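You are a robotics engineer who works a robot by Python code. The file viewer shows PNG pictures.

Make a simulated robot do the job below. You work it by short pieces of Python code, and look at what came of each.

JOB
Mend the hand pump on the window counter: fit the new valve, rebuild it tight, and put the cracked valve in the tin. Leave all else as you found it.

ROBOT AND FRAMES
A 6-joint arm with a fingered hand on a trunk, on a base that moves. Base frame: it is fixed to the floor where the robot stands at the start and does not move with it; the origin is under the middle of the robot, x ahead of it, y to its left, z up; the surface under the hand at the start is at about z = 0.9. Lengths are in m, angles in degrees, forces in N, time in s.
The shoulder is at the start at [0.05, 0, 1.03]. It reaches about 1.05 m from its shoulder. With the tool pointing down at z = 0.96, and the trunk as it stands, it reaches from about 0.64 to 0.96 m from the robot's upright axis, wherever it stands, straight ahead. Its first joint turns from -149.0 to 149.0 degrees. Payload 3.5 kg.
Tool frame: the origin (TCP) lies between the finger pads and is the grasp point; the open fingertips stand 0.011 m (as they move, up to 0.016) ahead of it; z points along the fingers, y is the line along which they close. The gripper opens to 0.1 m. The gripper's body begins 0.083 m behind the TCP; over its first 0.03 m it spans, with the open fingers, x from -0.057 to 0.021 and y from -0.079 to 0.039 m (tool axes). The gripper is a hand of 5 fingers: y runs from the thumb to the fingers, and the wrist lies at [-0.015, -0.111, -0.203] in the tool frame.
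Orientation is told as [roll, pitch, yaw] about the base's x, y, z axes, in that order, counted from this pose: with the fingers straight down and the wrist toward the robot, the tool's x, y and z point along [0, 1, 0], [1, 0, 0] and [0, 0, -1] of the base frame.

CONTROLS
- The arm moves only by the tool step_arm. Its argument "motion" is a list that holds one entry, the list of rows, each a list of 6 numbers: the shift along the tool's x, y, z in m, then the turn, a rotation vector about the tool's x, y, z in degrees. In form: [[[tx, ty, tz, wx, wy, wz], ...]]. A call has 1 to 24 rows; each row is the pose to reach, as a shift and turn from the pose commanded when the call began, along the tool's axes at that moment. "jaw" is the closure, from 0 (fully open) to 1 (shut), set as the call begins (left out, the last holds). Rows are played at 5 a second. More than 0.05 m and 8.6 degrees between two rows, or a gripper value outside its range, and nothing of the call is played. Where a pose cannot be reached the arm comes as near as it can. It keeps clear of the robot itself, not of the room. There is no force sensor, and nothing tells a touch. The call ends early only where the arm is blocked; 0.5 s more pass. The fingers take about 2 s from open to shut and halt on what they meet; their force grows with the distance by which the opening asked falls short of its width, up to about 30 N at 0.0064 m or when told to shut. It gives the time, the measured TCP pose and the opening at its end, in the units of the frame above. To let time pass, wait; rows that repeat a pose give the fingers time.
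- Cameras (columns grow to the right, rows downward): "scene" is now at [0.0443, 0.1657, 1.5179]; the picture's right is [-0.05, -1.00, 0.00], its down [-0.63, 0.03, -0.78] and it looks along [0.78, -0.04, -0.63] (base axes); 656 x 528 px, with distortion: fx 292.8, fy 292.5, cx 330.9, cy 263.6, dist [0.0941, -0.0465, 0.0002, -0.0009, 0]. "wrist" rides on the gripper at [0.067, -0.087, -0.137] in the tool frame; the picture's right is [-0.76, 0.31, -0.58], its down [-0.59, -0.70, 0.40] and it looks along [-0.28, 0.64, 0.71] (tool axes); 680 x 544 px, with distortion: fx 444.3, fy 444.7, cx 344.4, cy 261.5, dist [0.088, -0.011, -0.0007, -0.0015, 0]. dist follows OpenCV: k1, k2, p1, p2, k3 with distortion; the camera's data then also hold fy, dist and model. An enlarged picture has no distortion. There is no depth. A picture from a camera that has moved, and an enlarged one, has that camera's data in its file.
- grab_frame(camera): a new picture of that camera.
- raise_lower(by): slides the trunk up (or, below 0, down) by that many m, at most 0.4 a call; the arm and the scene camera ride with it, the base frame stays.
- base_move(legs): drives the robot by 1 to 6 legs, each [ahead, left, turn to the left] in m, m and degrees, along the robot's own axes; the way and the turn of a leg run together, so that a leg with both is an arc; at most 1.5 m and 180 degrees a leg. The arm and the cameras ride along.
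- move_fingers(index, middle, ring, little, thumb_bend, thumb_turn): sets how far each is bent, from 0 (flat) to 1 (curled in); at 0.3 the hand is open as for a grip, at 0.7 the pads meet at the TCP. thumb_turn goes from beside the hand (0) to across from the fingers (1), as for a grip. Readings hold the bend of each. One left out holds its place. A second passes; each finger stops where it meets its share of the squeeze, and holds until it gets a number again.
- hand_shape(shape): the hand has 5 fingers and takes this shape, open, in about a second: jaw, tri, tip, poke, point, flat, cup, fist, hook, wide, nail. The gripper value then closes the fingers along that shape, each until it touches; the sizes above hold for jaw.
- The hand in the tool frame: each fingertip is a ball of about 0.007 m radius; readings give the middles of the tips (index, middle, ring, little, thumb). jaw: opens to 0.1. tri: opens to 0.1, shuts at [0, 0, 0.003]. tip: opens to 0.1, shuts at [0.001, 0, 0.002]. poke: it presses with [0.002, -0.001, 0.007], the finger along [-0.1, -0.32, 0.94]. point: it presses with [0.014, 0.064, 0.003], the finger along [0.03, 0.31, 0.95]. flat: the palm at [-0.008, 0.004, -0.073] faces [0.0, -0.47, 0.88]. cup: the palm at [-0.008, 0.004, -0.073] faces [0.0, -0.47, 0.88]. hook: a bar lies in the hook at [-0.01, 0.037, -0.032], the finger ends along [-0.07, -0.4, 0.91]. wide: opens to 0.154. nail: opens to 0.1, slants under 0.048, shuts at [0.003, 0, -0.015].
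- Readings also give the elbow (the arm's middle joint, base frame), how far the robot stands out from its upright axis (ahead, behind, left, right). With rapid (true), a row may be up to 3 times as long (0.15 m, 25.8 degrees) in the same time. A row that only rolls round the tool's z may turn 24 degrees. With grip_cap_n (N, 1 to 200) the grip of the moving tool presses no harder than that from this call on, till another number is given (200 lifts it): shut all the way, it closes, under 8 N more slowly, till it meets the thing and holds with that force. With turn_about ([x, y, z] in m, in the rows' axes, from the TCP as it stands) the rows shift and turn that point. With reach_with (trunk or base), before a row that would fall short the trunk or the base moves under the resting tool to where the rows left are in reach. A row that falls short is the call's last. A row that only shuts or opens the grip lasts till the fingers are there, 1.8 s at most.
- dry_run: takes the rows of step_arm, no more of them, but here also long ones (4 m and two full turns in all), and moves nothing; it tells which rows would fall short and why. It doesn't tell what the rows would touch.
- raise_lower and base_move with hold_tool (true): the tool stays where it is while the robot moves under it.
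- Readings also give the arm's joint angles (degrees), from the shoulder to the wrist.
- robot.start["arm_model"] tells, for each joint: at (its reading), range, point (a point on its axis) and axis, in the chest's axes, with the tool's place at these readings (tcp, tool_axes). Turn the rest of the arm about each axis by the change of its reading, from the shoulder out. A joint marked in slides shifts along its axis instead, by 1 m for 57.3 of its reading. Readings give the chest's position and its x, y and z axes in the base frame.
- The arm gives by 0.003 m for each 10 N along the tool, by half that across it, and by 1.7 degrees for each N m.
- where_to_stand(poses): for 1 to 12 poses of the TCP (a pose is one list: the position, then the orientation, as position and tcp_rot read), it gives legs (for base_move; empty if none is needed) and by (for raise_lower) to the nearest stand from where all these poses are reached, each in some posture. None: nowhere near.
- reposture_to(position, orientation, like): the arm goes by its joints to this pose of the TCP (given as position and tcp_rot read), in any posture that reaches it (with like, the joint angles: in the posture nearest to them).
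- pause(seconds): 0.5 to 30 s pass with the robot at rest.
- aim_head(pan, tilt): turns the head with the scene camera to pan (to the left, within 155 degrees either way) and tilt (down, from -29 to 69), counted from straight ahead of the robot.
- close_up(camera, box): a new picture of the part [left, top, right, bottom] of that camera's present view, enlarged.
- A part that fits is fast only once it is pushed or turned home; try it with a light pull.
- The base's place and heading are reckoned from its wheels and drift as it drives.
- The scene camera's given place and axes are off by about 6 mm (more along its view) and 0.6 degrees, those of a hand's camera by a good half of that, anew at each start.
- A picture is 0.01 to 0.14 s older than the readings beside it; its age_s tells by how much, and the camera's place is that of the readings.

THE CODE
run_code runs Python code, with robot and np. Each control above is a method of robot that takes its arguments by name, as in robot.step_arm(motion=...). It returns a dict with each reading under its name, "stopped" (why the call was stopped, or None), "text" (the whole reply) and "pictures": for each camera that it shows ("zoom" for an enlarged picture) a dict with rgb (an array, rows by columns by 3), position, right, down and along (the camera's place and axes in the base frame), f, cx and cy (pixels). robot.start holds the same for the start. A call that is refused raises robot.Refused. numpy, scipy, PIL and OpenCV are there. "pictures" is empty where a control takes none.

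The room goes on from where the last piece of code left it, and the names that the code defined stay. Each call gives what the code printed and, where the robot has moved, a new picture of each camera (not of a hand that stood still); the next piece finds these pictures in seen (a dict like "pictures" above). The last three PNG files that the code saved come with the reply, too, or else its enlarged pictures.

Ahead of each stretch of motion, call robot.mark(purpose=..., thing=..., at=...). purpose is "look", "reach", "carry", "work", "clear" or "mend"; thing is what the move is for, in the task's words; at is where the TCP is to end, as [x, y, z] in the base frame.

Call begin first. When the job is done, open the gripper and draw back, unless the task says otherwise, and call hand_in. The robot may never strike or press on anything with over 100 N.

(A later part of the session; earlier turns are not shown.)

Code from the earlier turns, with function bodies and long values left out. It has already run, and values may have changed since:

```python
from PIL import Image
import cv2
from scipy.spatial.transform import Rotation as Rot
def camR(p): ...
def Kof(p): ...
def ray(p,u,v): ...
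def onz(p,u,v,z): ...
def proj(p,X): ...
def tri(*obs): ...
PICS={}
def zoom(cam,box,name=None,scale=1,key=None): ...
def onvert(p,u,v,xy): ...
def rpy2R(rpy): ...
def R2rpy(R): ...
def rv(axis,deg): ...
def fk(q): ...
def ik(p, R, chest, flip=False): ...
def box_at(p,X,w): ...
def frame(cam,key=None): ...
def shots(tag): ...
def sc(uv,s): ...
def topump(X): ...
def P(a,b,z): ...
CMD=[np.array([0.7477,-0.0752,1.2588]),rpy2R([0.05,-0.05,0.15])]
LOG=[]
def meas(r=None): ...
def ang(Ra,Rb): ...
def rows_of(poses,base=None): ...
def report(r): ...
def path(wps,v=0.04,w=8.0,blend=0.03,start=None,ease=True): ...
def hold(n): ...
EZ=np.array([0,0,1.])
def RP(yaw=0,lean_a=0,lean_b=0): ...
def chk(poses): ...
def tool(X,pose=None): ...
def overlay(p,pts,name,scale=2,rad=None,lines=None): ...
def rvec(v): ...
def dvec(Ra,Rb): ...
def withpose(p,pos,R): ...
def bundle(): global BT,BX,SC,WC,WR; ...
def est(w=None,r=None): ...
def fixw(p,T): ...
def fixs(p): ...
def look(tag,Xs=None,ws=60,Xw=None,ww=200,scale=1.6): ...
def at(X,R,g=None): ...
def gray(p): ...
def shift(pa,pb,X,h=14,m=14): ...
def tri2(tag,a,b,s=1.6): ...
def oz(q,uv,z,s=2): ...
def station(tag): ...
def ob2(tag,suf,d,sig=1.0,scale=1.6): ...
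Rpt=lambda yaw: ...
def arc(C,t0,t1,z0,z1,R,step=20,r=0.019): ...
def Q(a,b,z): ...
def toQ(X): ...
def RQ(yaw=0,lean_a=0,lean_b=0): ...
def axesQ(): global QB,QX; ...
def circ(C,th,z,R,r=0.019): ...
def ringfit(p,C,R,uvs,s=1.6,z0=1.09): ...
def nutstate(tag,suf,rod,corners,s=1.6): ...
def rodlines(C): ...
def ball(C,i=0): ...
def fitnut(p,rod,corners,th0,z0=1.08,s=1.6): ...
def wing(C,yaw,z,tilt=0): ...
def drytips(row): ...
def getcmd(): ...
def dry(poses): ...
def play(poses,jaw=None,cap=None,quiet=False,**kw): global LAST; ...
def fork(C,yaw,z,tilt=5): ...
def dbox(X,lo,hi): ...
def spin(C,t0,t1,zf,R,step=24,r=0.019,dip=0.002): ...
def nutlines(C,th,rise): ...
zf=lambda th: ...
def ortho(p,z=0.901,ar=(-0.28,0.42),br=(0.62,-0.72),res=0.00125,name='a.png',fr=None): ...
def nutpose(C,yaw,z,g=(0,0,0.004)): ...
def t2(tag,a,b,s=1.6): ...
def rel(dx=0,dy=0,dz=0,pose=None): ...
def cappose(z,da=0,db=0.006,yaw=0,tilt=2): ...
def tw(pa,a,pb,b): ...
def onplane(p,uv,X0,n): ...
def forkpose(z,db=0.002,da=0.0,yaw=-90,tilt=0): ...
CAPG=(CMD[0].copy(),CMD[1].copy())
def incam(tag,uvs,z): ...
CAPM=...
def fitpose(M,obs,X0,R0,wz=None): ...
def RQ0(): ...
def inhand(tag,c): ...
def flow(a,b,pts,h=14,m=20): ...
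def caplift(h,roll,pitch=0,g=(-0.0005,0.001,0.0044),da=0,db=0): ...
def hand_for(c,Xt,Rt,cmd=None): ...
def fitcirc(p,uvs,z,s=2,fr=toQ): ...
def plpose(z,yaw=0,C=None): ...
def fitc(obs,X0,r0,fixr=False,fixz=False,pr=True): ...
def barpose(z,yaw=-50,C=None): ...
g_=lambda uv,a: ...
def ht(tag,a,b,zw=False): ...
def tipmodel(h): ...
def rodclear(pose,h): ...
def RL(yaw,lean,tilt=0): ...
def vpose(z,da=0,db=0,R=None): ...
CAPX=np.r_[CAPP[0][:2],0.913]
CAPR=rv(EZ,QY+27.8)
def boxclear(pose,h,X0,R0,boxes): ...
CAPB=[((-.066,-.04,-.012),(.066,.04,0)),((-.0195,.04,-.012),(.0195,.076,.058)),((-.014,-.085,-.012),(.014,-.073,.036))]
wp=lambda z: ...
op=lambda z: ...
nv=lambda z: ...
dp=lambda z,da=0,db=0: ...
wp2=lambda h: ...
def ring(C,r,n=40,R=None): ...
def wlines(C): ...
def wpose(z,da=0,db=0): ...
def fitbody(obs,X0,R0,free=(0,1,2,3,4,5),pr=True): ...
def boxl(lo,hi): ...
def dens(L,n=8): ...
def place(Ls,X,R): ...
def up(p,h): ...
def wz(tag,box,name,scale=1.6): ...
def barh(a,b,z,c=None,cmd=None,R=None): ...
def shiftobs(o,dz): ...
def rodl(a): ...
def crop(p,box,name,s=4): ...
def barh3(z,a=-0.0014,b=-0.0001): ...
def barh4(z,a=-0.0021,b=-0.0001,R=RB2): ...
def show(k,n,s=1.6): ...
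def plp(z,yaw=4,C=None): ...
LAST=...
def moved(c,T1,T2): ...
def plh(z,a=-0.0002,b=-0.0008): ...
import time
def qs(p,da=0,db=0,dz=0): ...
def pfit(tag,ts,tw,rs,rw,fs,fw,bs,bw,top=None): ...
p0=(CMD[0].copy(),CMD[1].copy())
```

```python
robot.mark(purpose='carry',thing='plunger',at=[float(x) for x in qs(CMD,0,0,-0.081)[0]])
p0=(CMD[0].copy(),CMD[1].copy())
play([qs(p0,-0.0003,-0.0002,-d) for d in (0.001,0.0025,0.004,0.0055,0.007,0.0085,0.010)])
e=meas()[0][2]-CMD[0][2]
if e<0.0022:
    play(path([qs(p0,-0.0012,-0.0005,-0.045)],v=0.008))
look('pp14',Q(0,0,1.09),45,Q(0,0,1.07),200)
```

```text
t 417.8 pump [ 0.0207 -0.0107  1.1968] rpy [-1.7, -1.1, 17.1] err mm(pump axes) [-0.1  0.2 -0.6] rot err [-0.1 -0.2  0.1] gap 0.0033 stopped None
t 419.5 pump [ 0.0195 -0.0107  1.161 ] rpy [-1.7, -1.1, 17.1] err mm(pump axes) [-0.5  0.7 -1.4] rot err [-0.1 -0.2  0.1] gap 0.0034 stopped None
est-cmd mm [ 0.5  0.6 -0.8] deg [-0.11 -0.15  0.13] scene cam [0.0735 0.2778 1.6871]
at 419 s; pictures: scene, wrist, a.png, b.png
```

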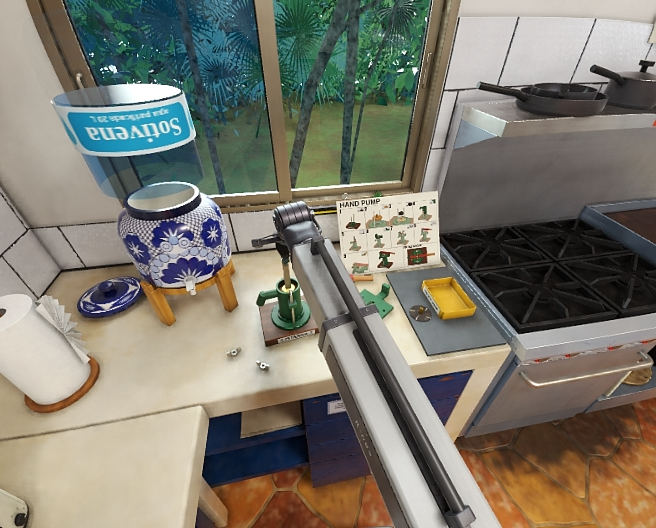

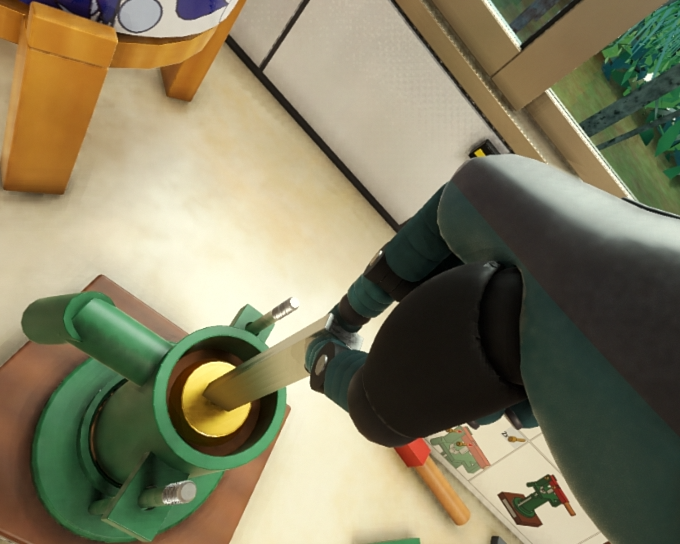

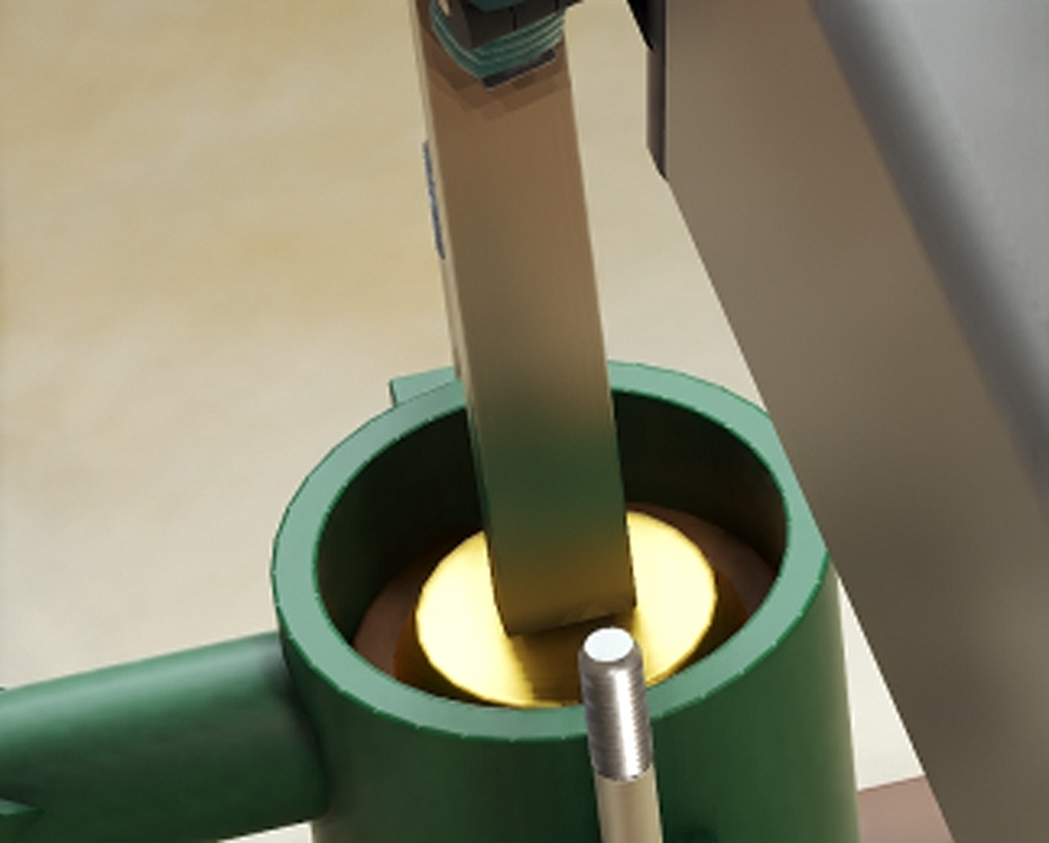

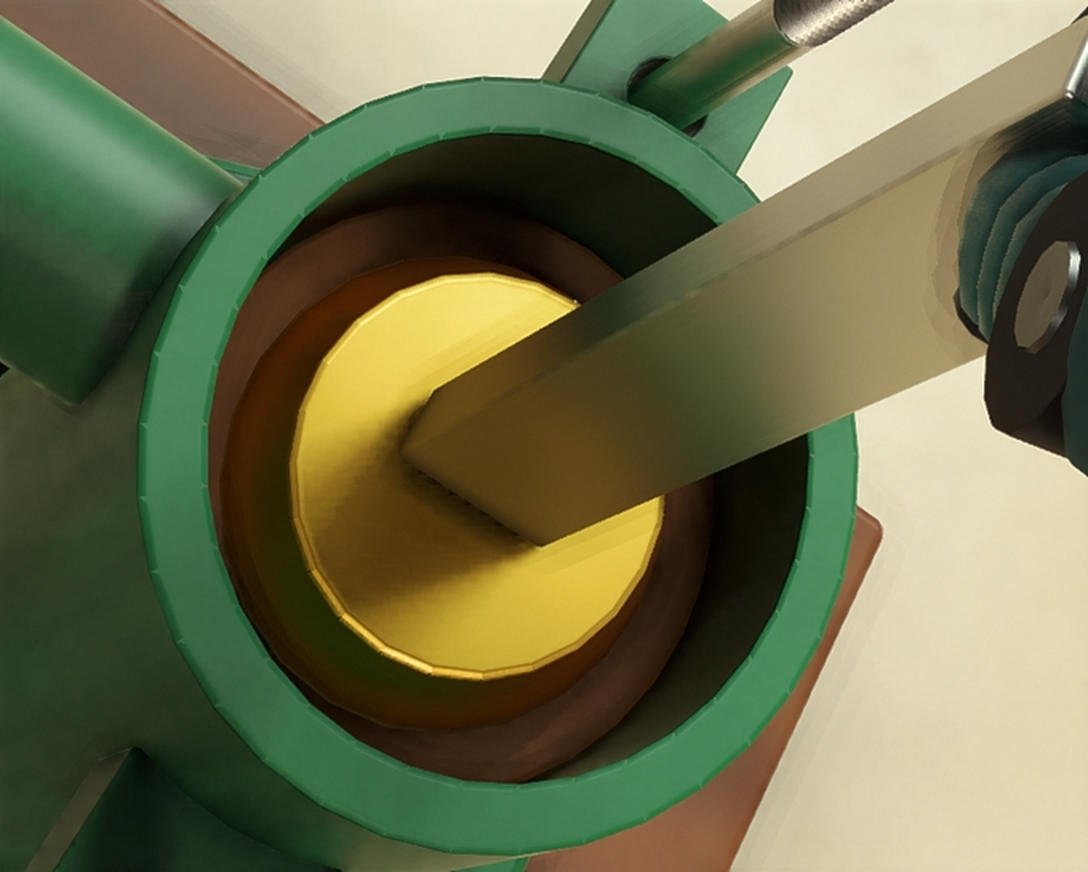

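```python
p0=(CMD[0].copy(),CMD[1].copy())
play(path([qs(p0,0,0.0003,-0.028)],v=0.009,ease=False)+[qs(p0,0,0.0003,-d) for d in (0.032,0.0345,0.036)])
look('pp15',Q(0,0,1.09),45,Q(0,0,1.10),260)
```

```text
t 421.3 pump [ 0.0197 -0.0112  1.1256] rpy [-1.7, -1.1, 17.1] err mm(pump axes) [-0.3 -0.1 -0.8] rot err [-0.1 -0.2  0.1] gap 0.0034 stopped None
est-cmd mm [-0.6 -0.6 -0.5] deg [-0.11 -0.15  0.14] scene cam [0.0734 0.2778 1.6872]
at 421 s; pictures: scene, wrist, a.png, b.png
```

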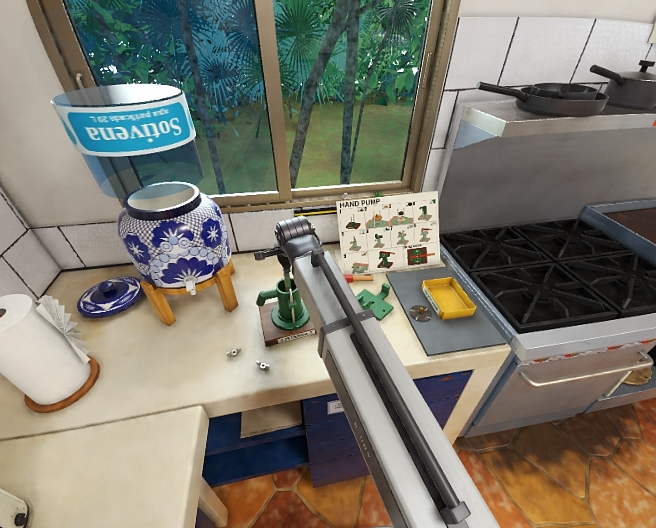

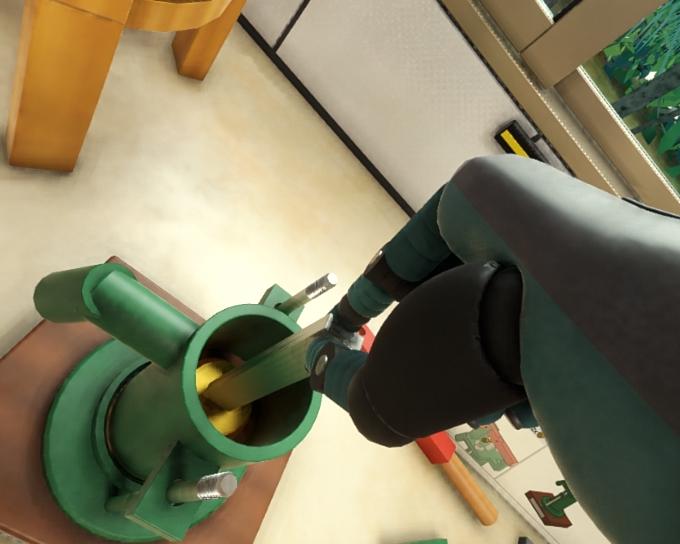

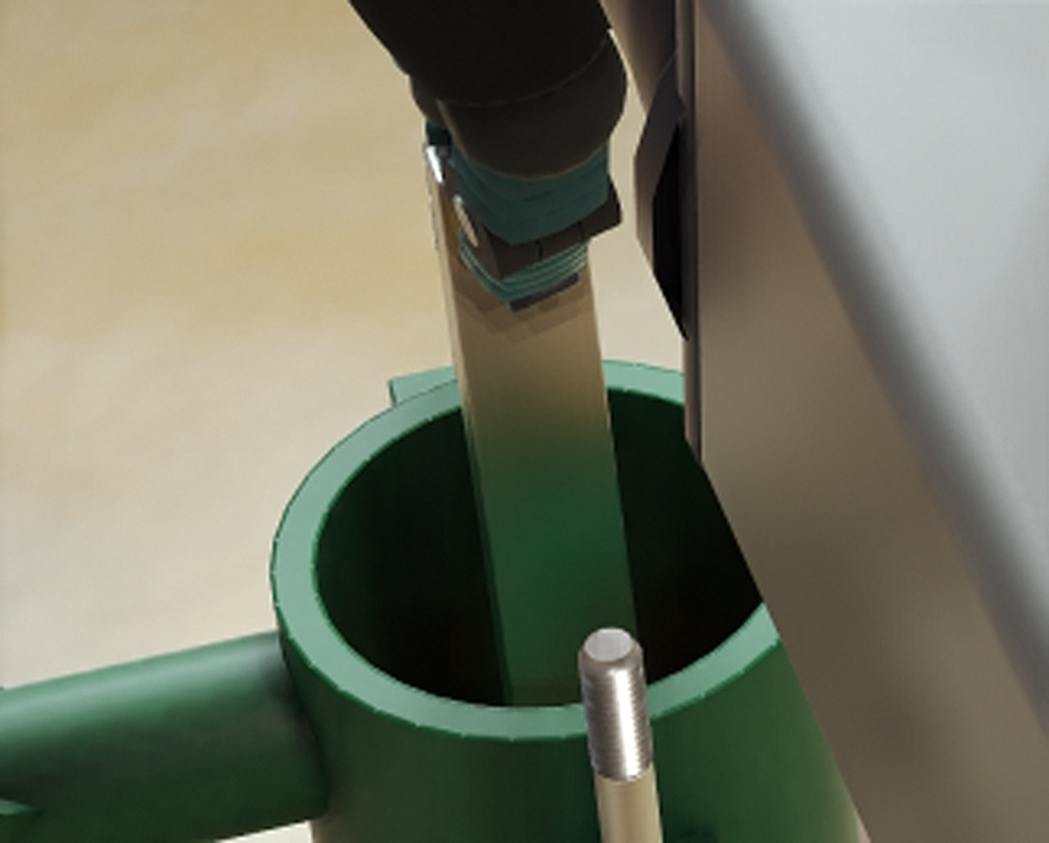

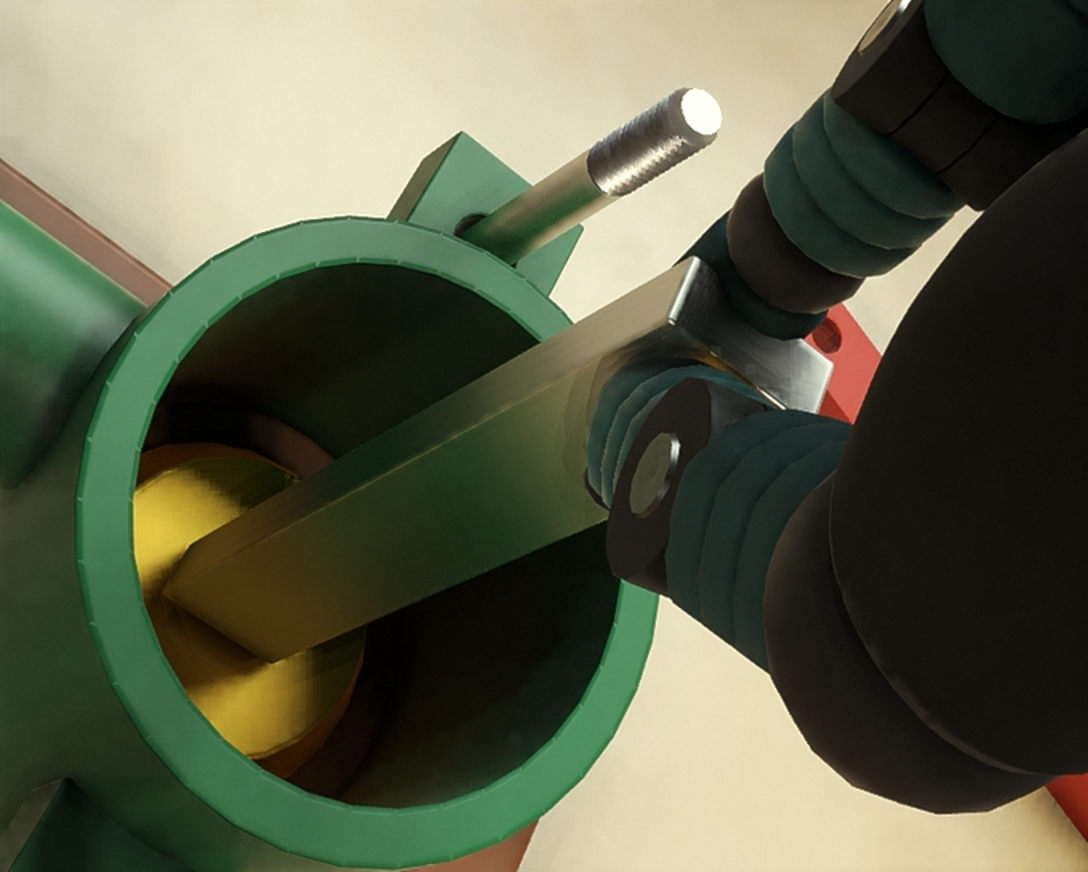

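```python
print(CAPM); print(CAPB); print('CAPX',topump(CAPX),toQ(CAPX),np.degrees(Rot.from_matrix(RQ0().T@CAPR).as_rotvec())); print('CAPG',toQ(CAPG[0]),CAPG[1])
for k in ['c2_w','c3_w','c4_w','c5_w','c6_w','c7_w','c8_w','c9_w','c10_w','c11_w']:
    print(k,'Q',toQ(PICS[k]['cmd'][0]),'est',toQ(PICS[k]['T'][0]),np.degrees(Rot.from_matrix(RQ0().T@PICS[k]['cmd'][1]@CAPG[1].T@RQ0()).as_rotvec()).round(1),np.array(PICS[k]['tips']).round(4).tolist())
show('cap_sz','a.png');show('c4_wz','b.png');show('c4_sz','c.png')
```

```text
{'FR': (0.066, -0.04, 0), 'FL': (0.066, 0.04, 0), 'FLb': (0.066, 0.04, -0.012), 'NR': (-0.066, -0.04, 0), 'NRb': (-0.066, -0.04, -0.012), 'NL': (-0.066, 0.04, 0), 'NLb': (-0.066, 0.04, -0.012), 'kIF': (0.0195, 0.04, 0.058), 'kOF': (0.0195, 0.076, 0.058), 'kOFb': (0.0195, 0.076, -0.012), 'kIFb': (0.0195, 0.04, -0.012), 'pFO': (0.014, -0.085, 0.036), 'pNO': (-0.014, -0.085, 0.036), 'pNI': (-0.014, -0.073, 0.036), 'pFI': (0.014, -0.073, 0.036)}
[((-0.066, -0.04, -0.012), (0.066, 0.04, 0)), ((-0.0195, 0.04, -0.012), (0.0195, 0.076, 0.058)), ((-0.014, -0.085, -0.012), (0.014, -0.073, 0.036))]
CAPX [ 0.0418 -0.3023  0.913 ] [-0.0214 -0.2944  0.913 ] [ 0.   0.  27.8]
CAPG [-0.0013  0.0592  1.1035] [[ 0.9666  0.2563  0.    ]
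 [ 0.2563 -0.9666  0.    ]
 [ 0.      0.     -1.    ]]
c2_w Q [-0.0005  0.06    1.152 ] est [-0.001   0.0597  1.1513] [0. 0. 0.] [[0.0055, 0.028, 0.0049], [-0.0113, 0.0279, 0.0042], [-0.0265, 0.0312, 0.0002], [-0.0437, 0.0333, -0.0122], [0.0014, -0.0273, 0.0014]]
c3_w Q [-0.0013  0.0592  1.1035] est [-0.003   0.059   1.1037] [0. 0. 0.] [[0.0058, 0.0322, 0.0044], [-0.0108, 0.0327, 0.004], [-0.0271, 0.0316, -0.0004], [-0.0434, 0.033, -0.013], [0.0002, -0.0316, 0.0023]]
c4_w Q [-0.0013  0.0592  1.1035] est [-0.0026  0.0588  1.104 ] [0. 0. 0.] [[0.006, 0.023, 0.0039], [-0.0112, 0.0227, 0.0043], [-0.027, 0.0172, 0.001], [-0.0426, 0.0171, -0.0112], [-0.0001, -0.0221, 0.0025]]
c5_w Q [-0.0013  0.0592  1.1335] est [0.0003 0.0562 1.1278] [0. 0. 0.] [[0.0052, 0.0247, 0.0037], [-0.0111, 0.0252, 0.0041], [-0.0271, 0.0164, 0.0009], [-0.0426, 0.0171, -0.0112], [0.0004, -0.02, 0.0013]]
c6_w Q [-0.0012  0.0599  1.1221] est [0.0001 0.0601 1.1174] [-7. -0. -0.] [[0.0047, 0.0237, 0.0038], [-0.012, 0.0245, 0.0054], [-0.0271, 0.0164, 0.0009], [-0.0426, 0.0171, -0.0112], [0.0002, -0.0211, 0.0023]]
c7_w Q [-0.0012  0.0599  1.1221] est [-0.      0.0596  1.1171] [-7. -0. -0.] [[0.0066, 0.0241, 0.0036], [-0.0108, 0.0238, 0.0055], [-0.0268, 0.0174, 0.001], [-0.0426, 0.0171, -0.0112], [0.0009, -0.0213, 0.0019]]
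c8_w Q [-0.0012  0.0599  1.1221] est [-0.0001  0.0596  1.117 ] [-7. -0. -0.] [[0.0062, 0.0248, 0.0038], [-0.0118, 0.0236, 0.004], [-0.0273, 0.0155, 0.0008], [-0.0426, 0.0171, -0.0112], [-0.0003, -0.0211, 0.0021]]
c9_w Q [-0.0028  0.06    1.1951] est [-0.0021  0.0596  1.1929] [-8.5 -2.  -0.1] [[0.0062, 0.0248, 0.0038], [-0.0118, 0.0236, 0.004], [-0.0273, 0.0155, 0.0008], [-0.0426, 0.0171, -0.0112], [-0.0003, -0.0211, 0.0021]]
c10_w Q [-0.0472 -0.2387  0.9549] est [-0.0463 -0.2378  0.9518] [-8.2 -6.5 27.3] [[0.0058, 0.0226, 0.004], [-0.0113, 0.0227, 0.0039], [-0.0273, 0.0155, 0.0008], [-0.0426, 0.0171, -0.0112], [0.0007, -0.0218, 0.0034]]
c11_w Q [-0.0499 -0.2391  0.9406] est [-0.0513 -0.2399  0.9394] [-9.4 -8.5 28.9] [[0.006, 0.0401, 0.0037], [-0.0115, 0.0397, 0.0043], [-0.0264, 0.0393, 0.0006], [-0.0423, 0.0402, -0.0151], [0.0001, -0.0413, 0.0028]]
at 421 s; pictures: a.png, b.png, c.png
```

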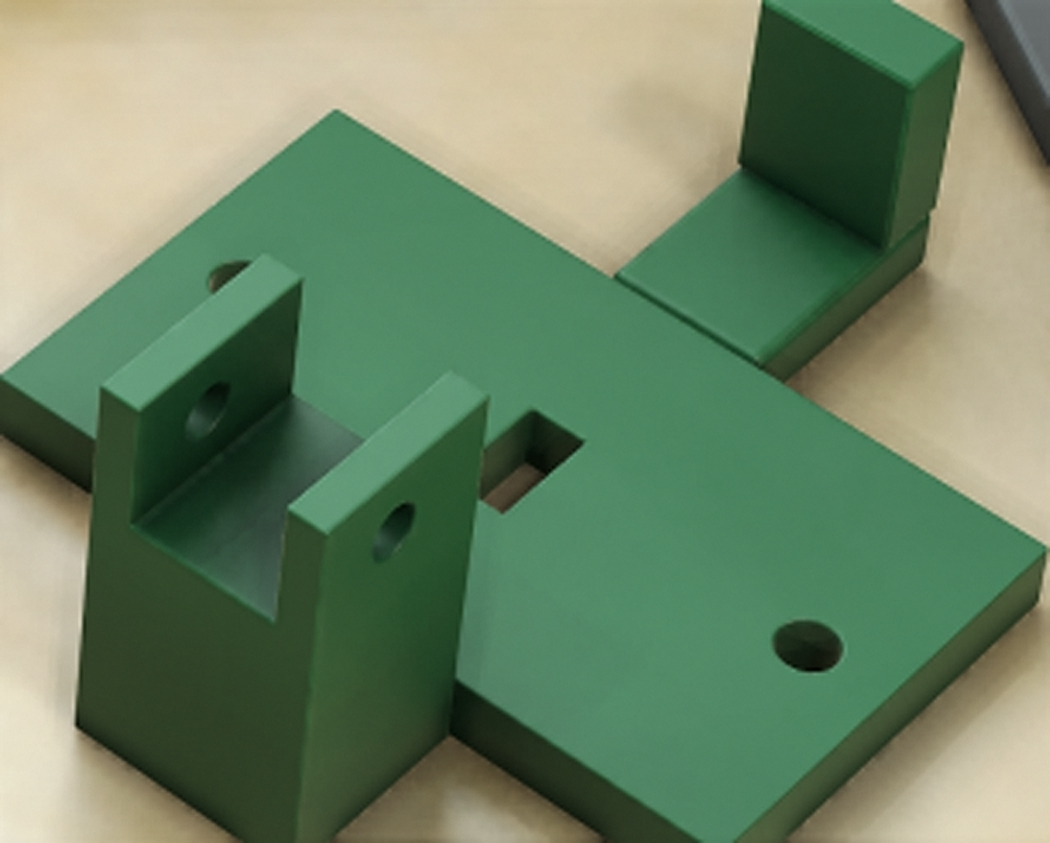

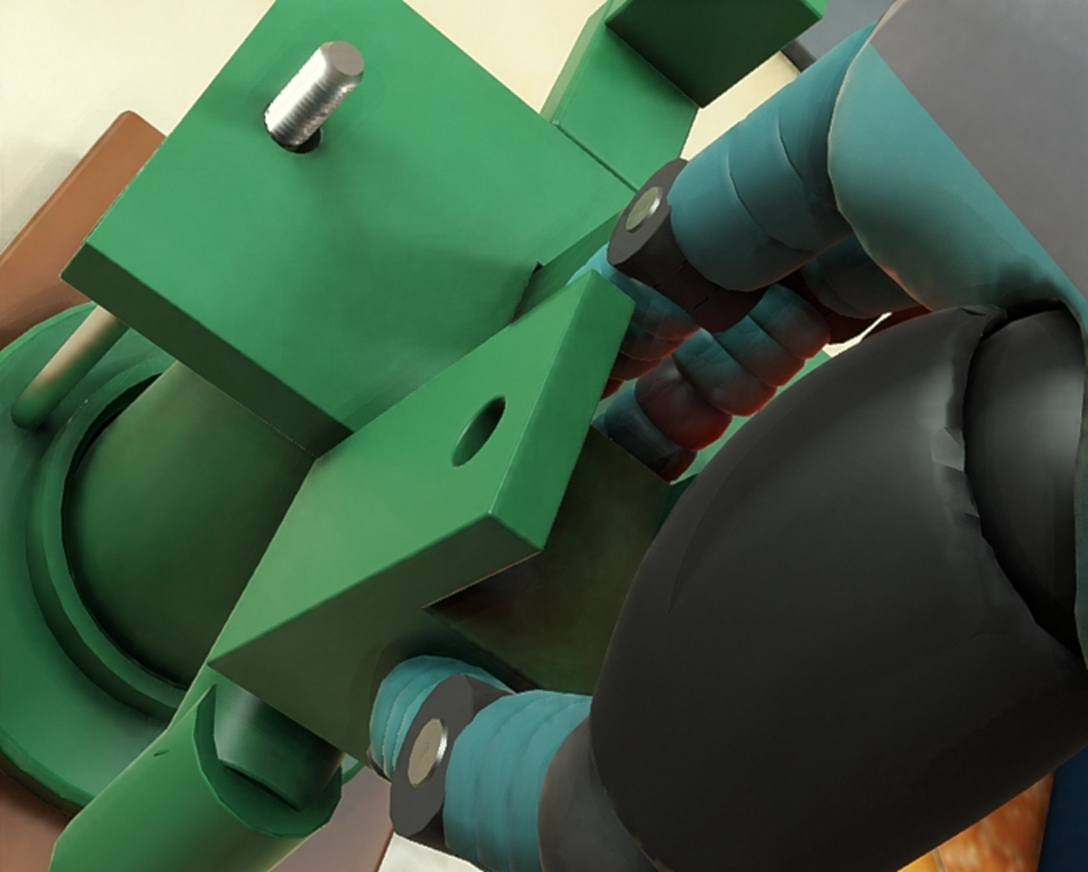

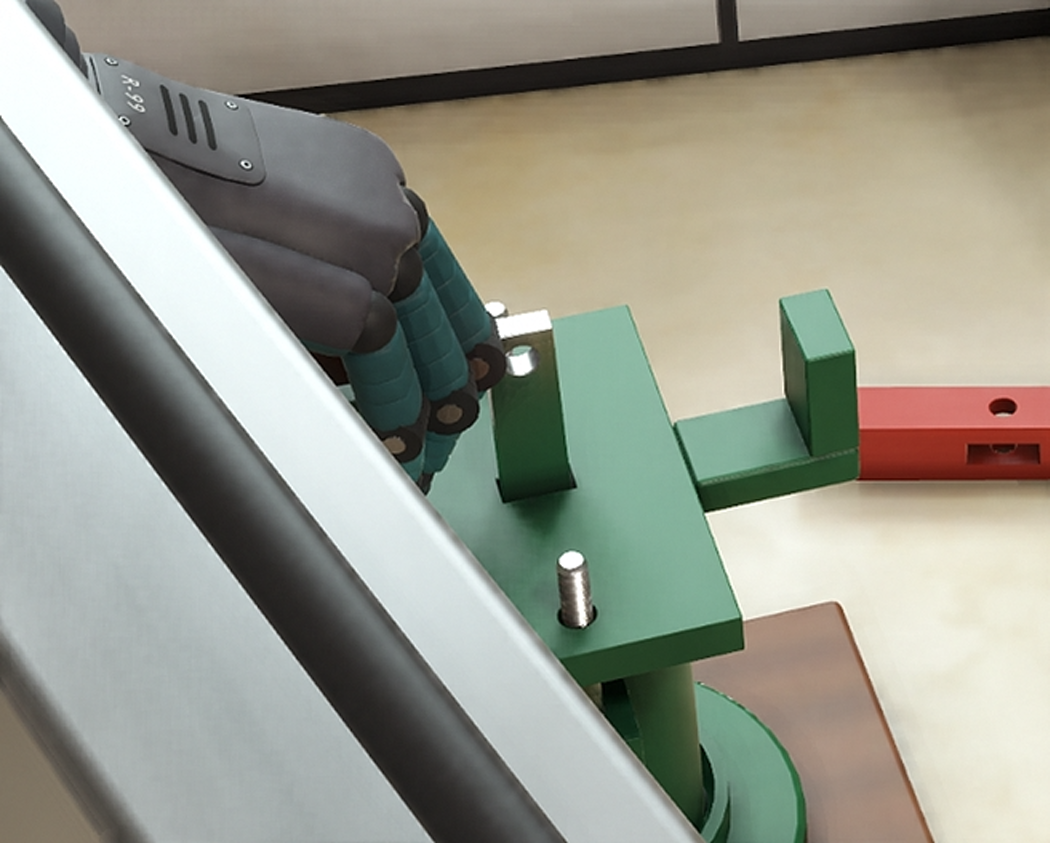

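```python
CAPL=boxl((-.066,-.04,-.012),(.066,.04,0))+boxl((-.0195,.04,-.012),(.0195,.076,.058))+boxl((-.014,-.085,0),(.014,-.073,.036))+[ring((a,0,0),.0048) for a in(-.052,.052)]+boxl((-.005,-.0105,-.012),(.005,.0105,0))
oc=(PICS['cap_sz'],1.6,[('p',CAPM['FR'],(336,109)),('p',CAPM['NR'],(1046,549)),('p',CAPM['FL'],(1,378)),('p',(-.052,0,0),(807,646)),('p',CAPM['kOF'],(101,388)),('p',(-.0195,.076,.058),(326,536)),('p',(-.0195,.04,.058),(489,398)),('p',CAPM['kIF'],(265,254)),('p',CAPM['pNO'],(963,43)),('p',CAPM['pNI'],(908,86))])
cc=fitbody([oc],CAPX,CAPR,(0,1,5))
def capgrip(c,h=0.0195,roll=6,x=0.0005,db=0.0012):
    R=c[1]@rv([1,0,0],-roll)@RQ0().T@RQ(-90)
    return at(c[0]+c[1]@np.array([0,0.058+db,h]),R,(x,0,0.003))
CG2=capgrip(cc);print(toQ(CG2[0]))
play([qs(CMD,0,0,-0.0012)])
robot.mark(purpose='clear',thing='plunger',at=[float(x) for x in up(CMD,0.04)[0]])
play(hold(4),jaw=0.68)
print(np.array(LAST['fingertips'])[[0,4]])
if LAST['finger_gap']>0.02:
    robot.mark(purpose='reach',thing='cap',at=[float(x) for x in CG2[0]])
    pp=path([up(CMD,0.045),(Q(-0.02,-0.12,1.16),RQ(-25)),up(CG2,0.11),up(CG2,0.075)],v=0.035,w=7.5,blend=[0.02,0.05,0.03])
    play(pp)
    LAST=robot.hand_shape(shape='jaw')
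    look('ca0',Q(0,0,1.11),35,cc[0]+0.03*EZ,330)
```

```text
Q [-0.0224 -0.2918  0.913 ] P [ 0.0404 -0.2999  0.913 ] rot about a,b,z (Q) [ 0.    0.   27.89] res mm max/rms 1.24 0.46
[-0.0507 -0.2395  0.9355]
t 421.8 pump [ 0.0196 -0.011   1.1253] rpy [-1.7, -1.1, 17.2] err mm(pump axes) [-0.3  0.1  0.1] rot err [-0.1 -0.2  0.2] gap 0.0034 stopped None
t 424.0 pump [ 0.0194 -0.0107  1.1254] rpy [-1.7, -1.0, 17.1] err mm(pump axes) [-0.5  0.4  0.2] rot err [-0.1 -0.1  0.1] gap 0.0323 stopped None
[[ 0.      0.0234  0.0032]
 [ 0.0001 -0.0236  0.0042]]
t 426.8 pump [ 0.0044 -0.2521  1.0106] rpy [0.2, -6.0, -47.2] err mm(pump axes) [-0.8 -0.2  0.1] rot err [ 0.1 -0.1  0.1] gap 0.0323 stopped None
est-cmd mm [-0.5 -1.1  0.1] deg [ 0.09 -0.11  0.17] scene cam [0.0732 0.2771 1.6872]
at 428 s; pictures: scene, wrist, a.png, b.png
```

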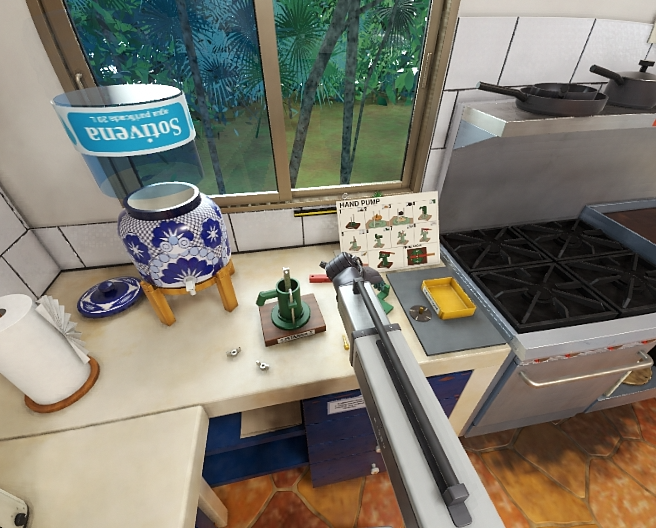

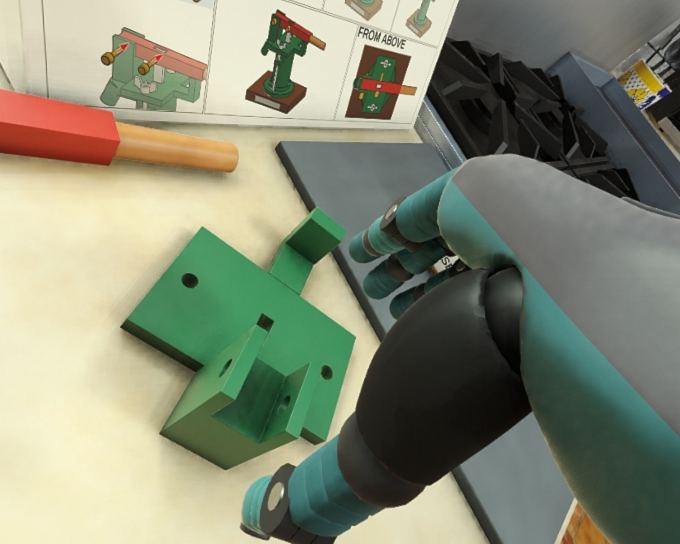

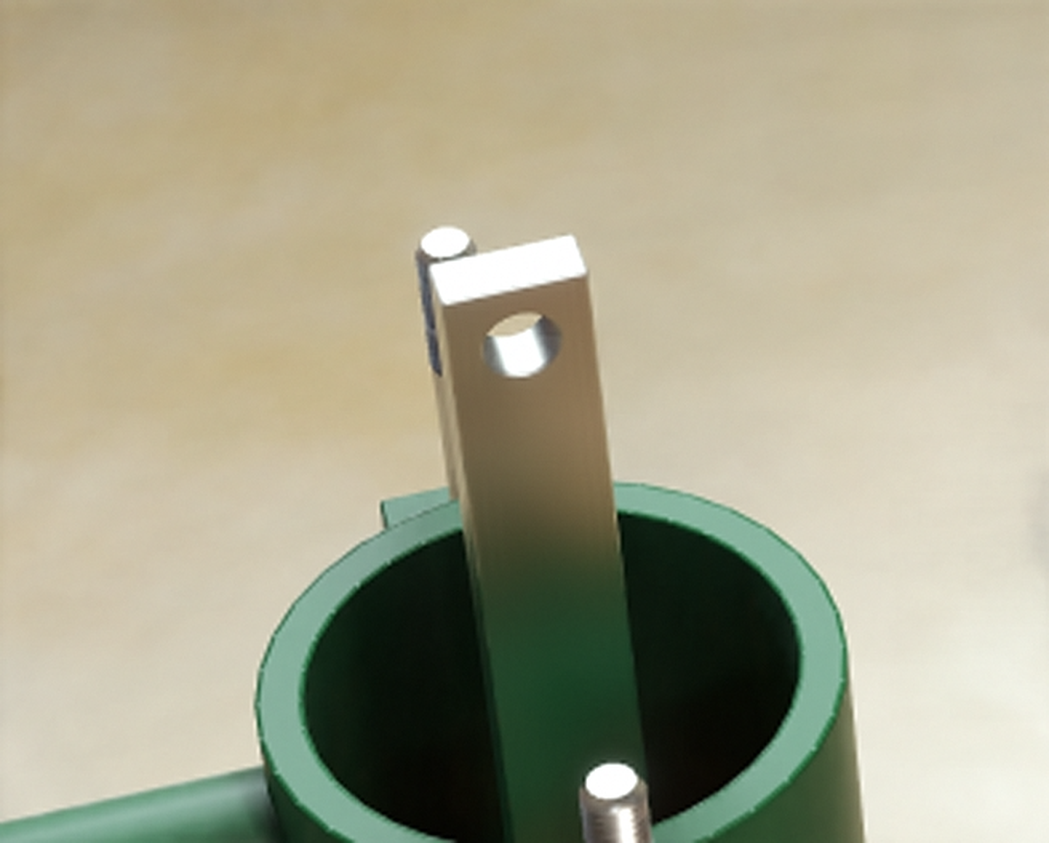

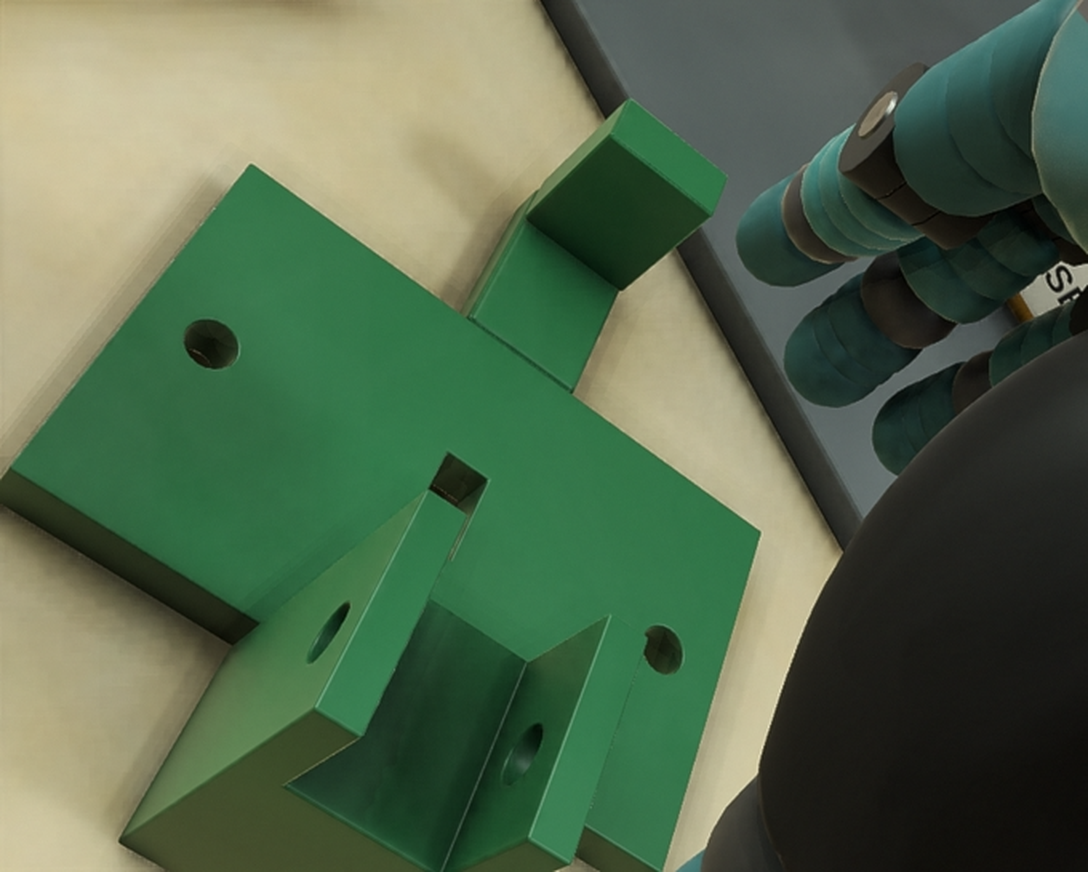

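```python
S=PICS['ca0_sz']
op=(S,1.6,[('p',(.0038,.0087,0),(429,264)),('p',(.0038,-.0087,0),(573,235)),('p',(-.0038,-.0087,0),(588,275)),('p',(-.0038,.0087,0),(441,305)),('p',(-.0038,0,-.0095),(521,344))])
cpl=fitbody([op],Q(0,0,1.134),RQ0(),(0,1,5))
RN=onz(S,*sc((611,780),1.6),1.0965);RF=onz(S,*sc((445,242),1.6),1.0965);print(toQ(RN),toQ(RF),toQ((RN+RF)/2),np.degrees(np.arctan2(*(toQ(RF)-toQ(RN))[[1,0]])))
ow=(PICS['ca0_wz'],1.6,[('p',CAPM['FR'],(250,164)),('p',CAPM['NR'],(761,533)),('p',CAPM['FL'],(12,467)),('p',(-.052,0,0),(661,649)),('p',(.052,0,0),(211,344)),('p',CAPM['kOF'],(316,708)),('p',CAPM['kOFb'],(120,841)),('p',CAPM['kIF'],(428,491)),('p',CAPM['pFO'],(630,98)),('p',CAPM['pNO'],(728,176)),('p',CAPM['pNI'],(711,215)),('p',CAPM['pFI'],(610,137))])
cw=fitbody([ow],cc[0],cc[1],(0,1,5));cb=fitbody([ow,oc],cc[0],cc[1],(0,1,2,5));fitbody([ow],cc[0],cc[1])
overlay(PICS['ca0_wz'],[],'b.png',1.6,lines=place(CAPL,*cw));overlay(PICS['cap_sz'],[],'a.png',1.6,lines=place(CAPL,*cc))
for k in ['c4_w','c5_w','c6_w','c9_w','c10_w','c11_w']: print(k,[r['clock'] for p,R,r in LOG if np.allclose(p,PICS[k]['cmd'][0])])
```

```text
Q [-0.0007 -0.0016  1.134 ] P [ 0.0217 -0.0095  1.134 ] rot about a,b,z (Q) [ 0.    0.   -0.09] res mm max/rms 0.55 0.2
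[-0.0517  0.0001  1.0965] [ 0.0526 -0.0006  1.0965] [ 0.0004 -0.0002  1.0965] -0.4120257113060593
Q [-0.022  -0.2913  0.913 ] P [ 0.0407 -0.2993  0.913 ] rot about a,b,z (Q) [ 0.    0.   27.74] res mm max/rms 1.99 0.82
Q [-0.0215 -0.2925  0.9113] P [ 0.0414 -0.3004  0.9113] rot about a,b,z (Q) [ 0.    0.   27.81] res mm max/rms 1.79 0.55
Q [-0.0215 -0.2937  0.9093] P [ 0.0415 -0.3016  0.9093] rot about a,b,z (Q) [ 0.05 -0.02 27.77] res mm max/rms 0.97 0.33
c4_w [219.7, 222.1]
c5_w [223.8]
c6_w [224.7, 225.3]
c9_w [229.7]
c10_w [234.1]
c11_w [235.4, 237.2]
at 428 s; pictures: b.png, a.png
```

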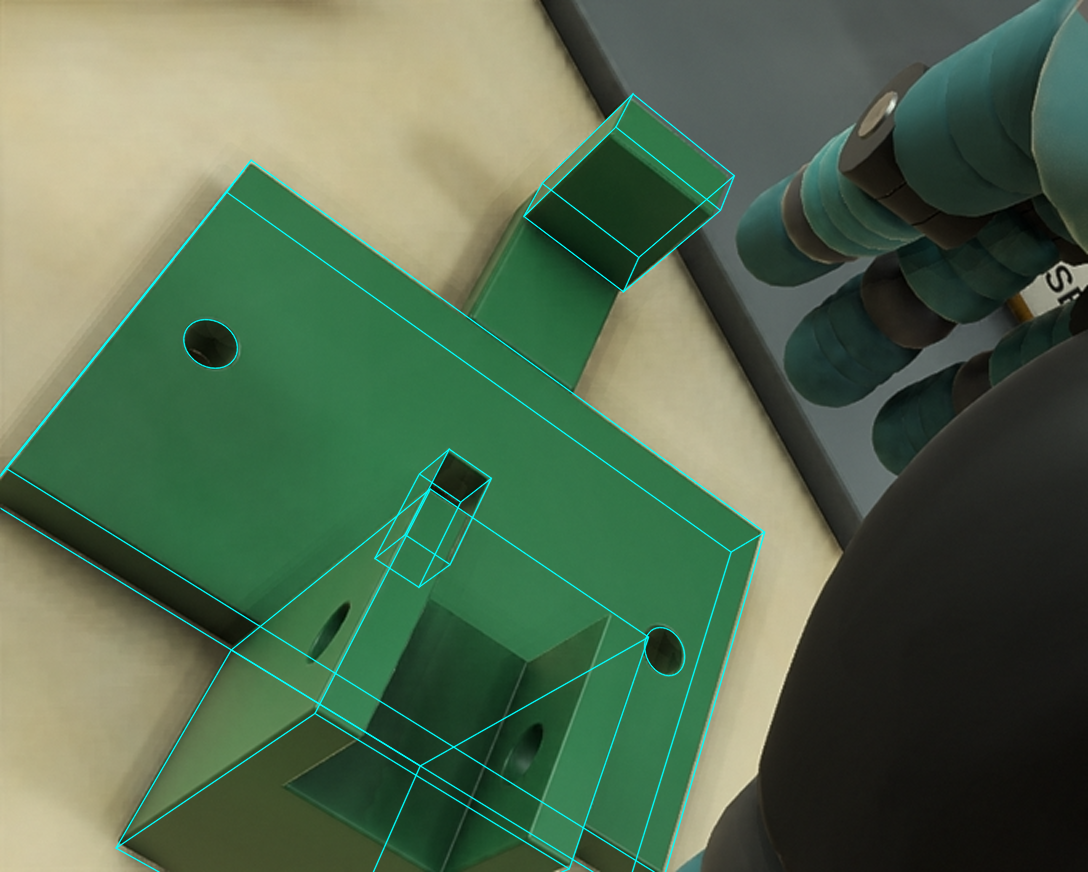

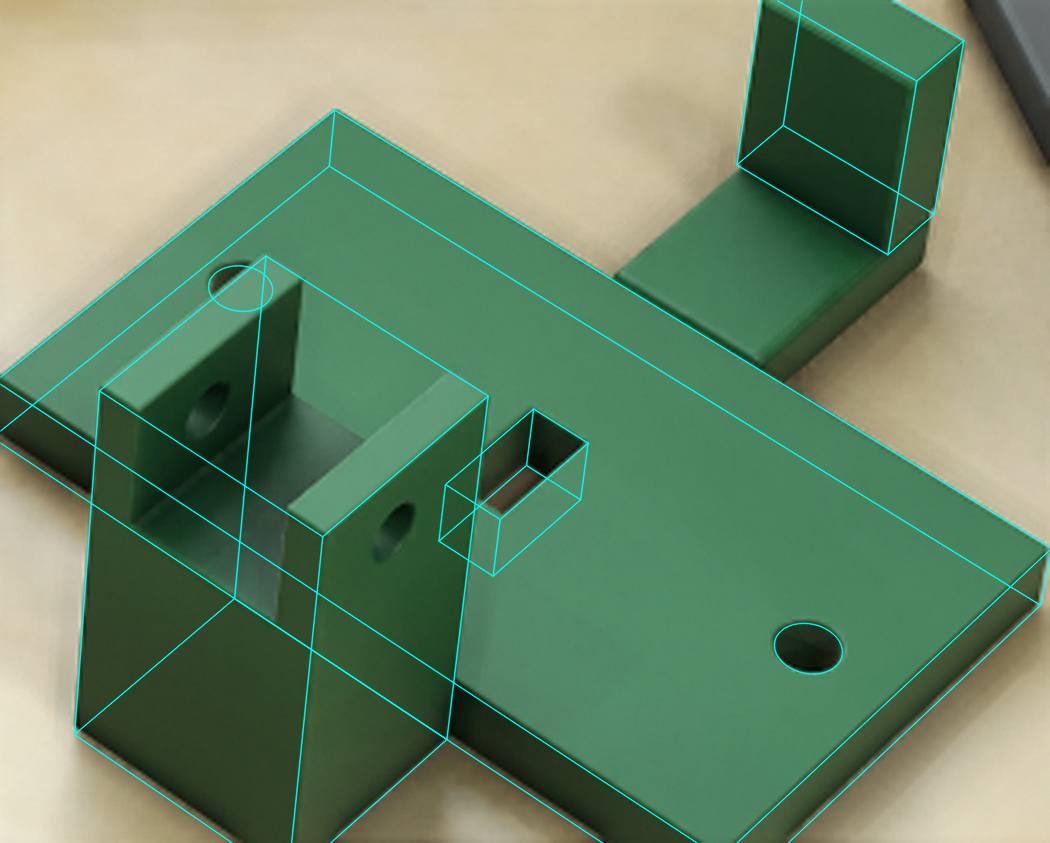

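```python
def gray(p): return cv2.cvtColor(np.ascontiguousarray(p['rgb']).astype(np.uint8),cv2.COLOR_RGB2GRAY)
ims=[]
for k in ['c4_w','c6_w','c9_w','c10_w']:
    ims.append(cv2.resize(np.ascontiguousarray(PICS[k]['rgb']).astype(np.uint8)[100:500,120:470],None,fx=1.6,fy=1.6,interpolation=cv2.INTER_CUBIC))
Image.fromarray(np.hstack(ims[:2])).save('a.png');Image.fromarray(np.hstack(ims[2:])).save('b.png')
show('c10_wz','c.png')
```

```text
at 428 s; pictures: a.png, b.png, c.png
```

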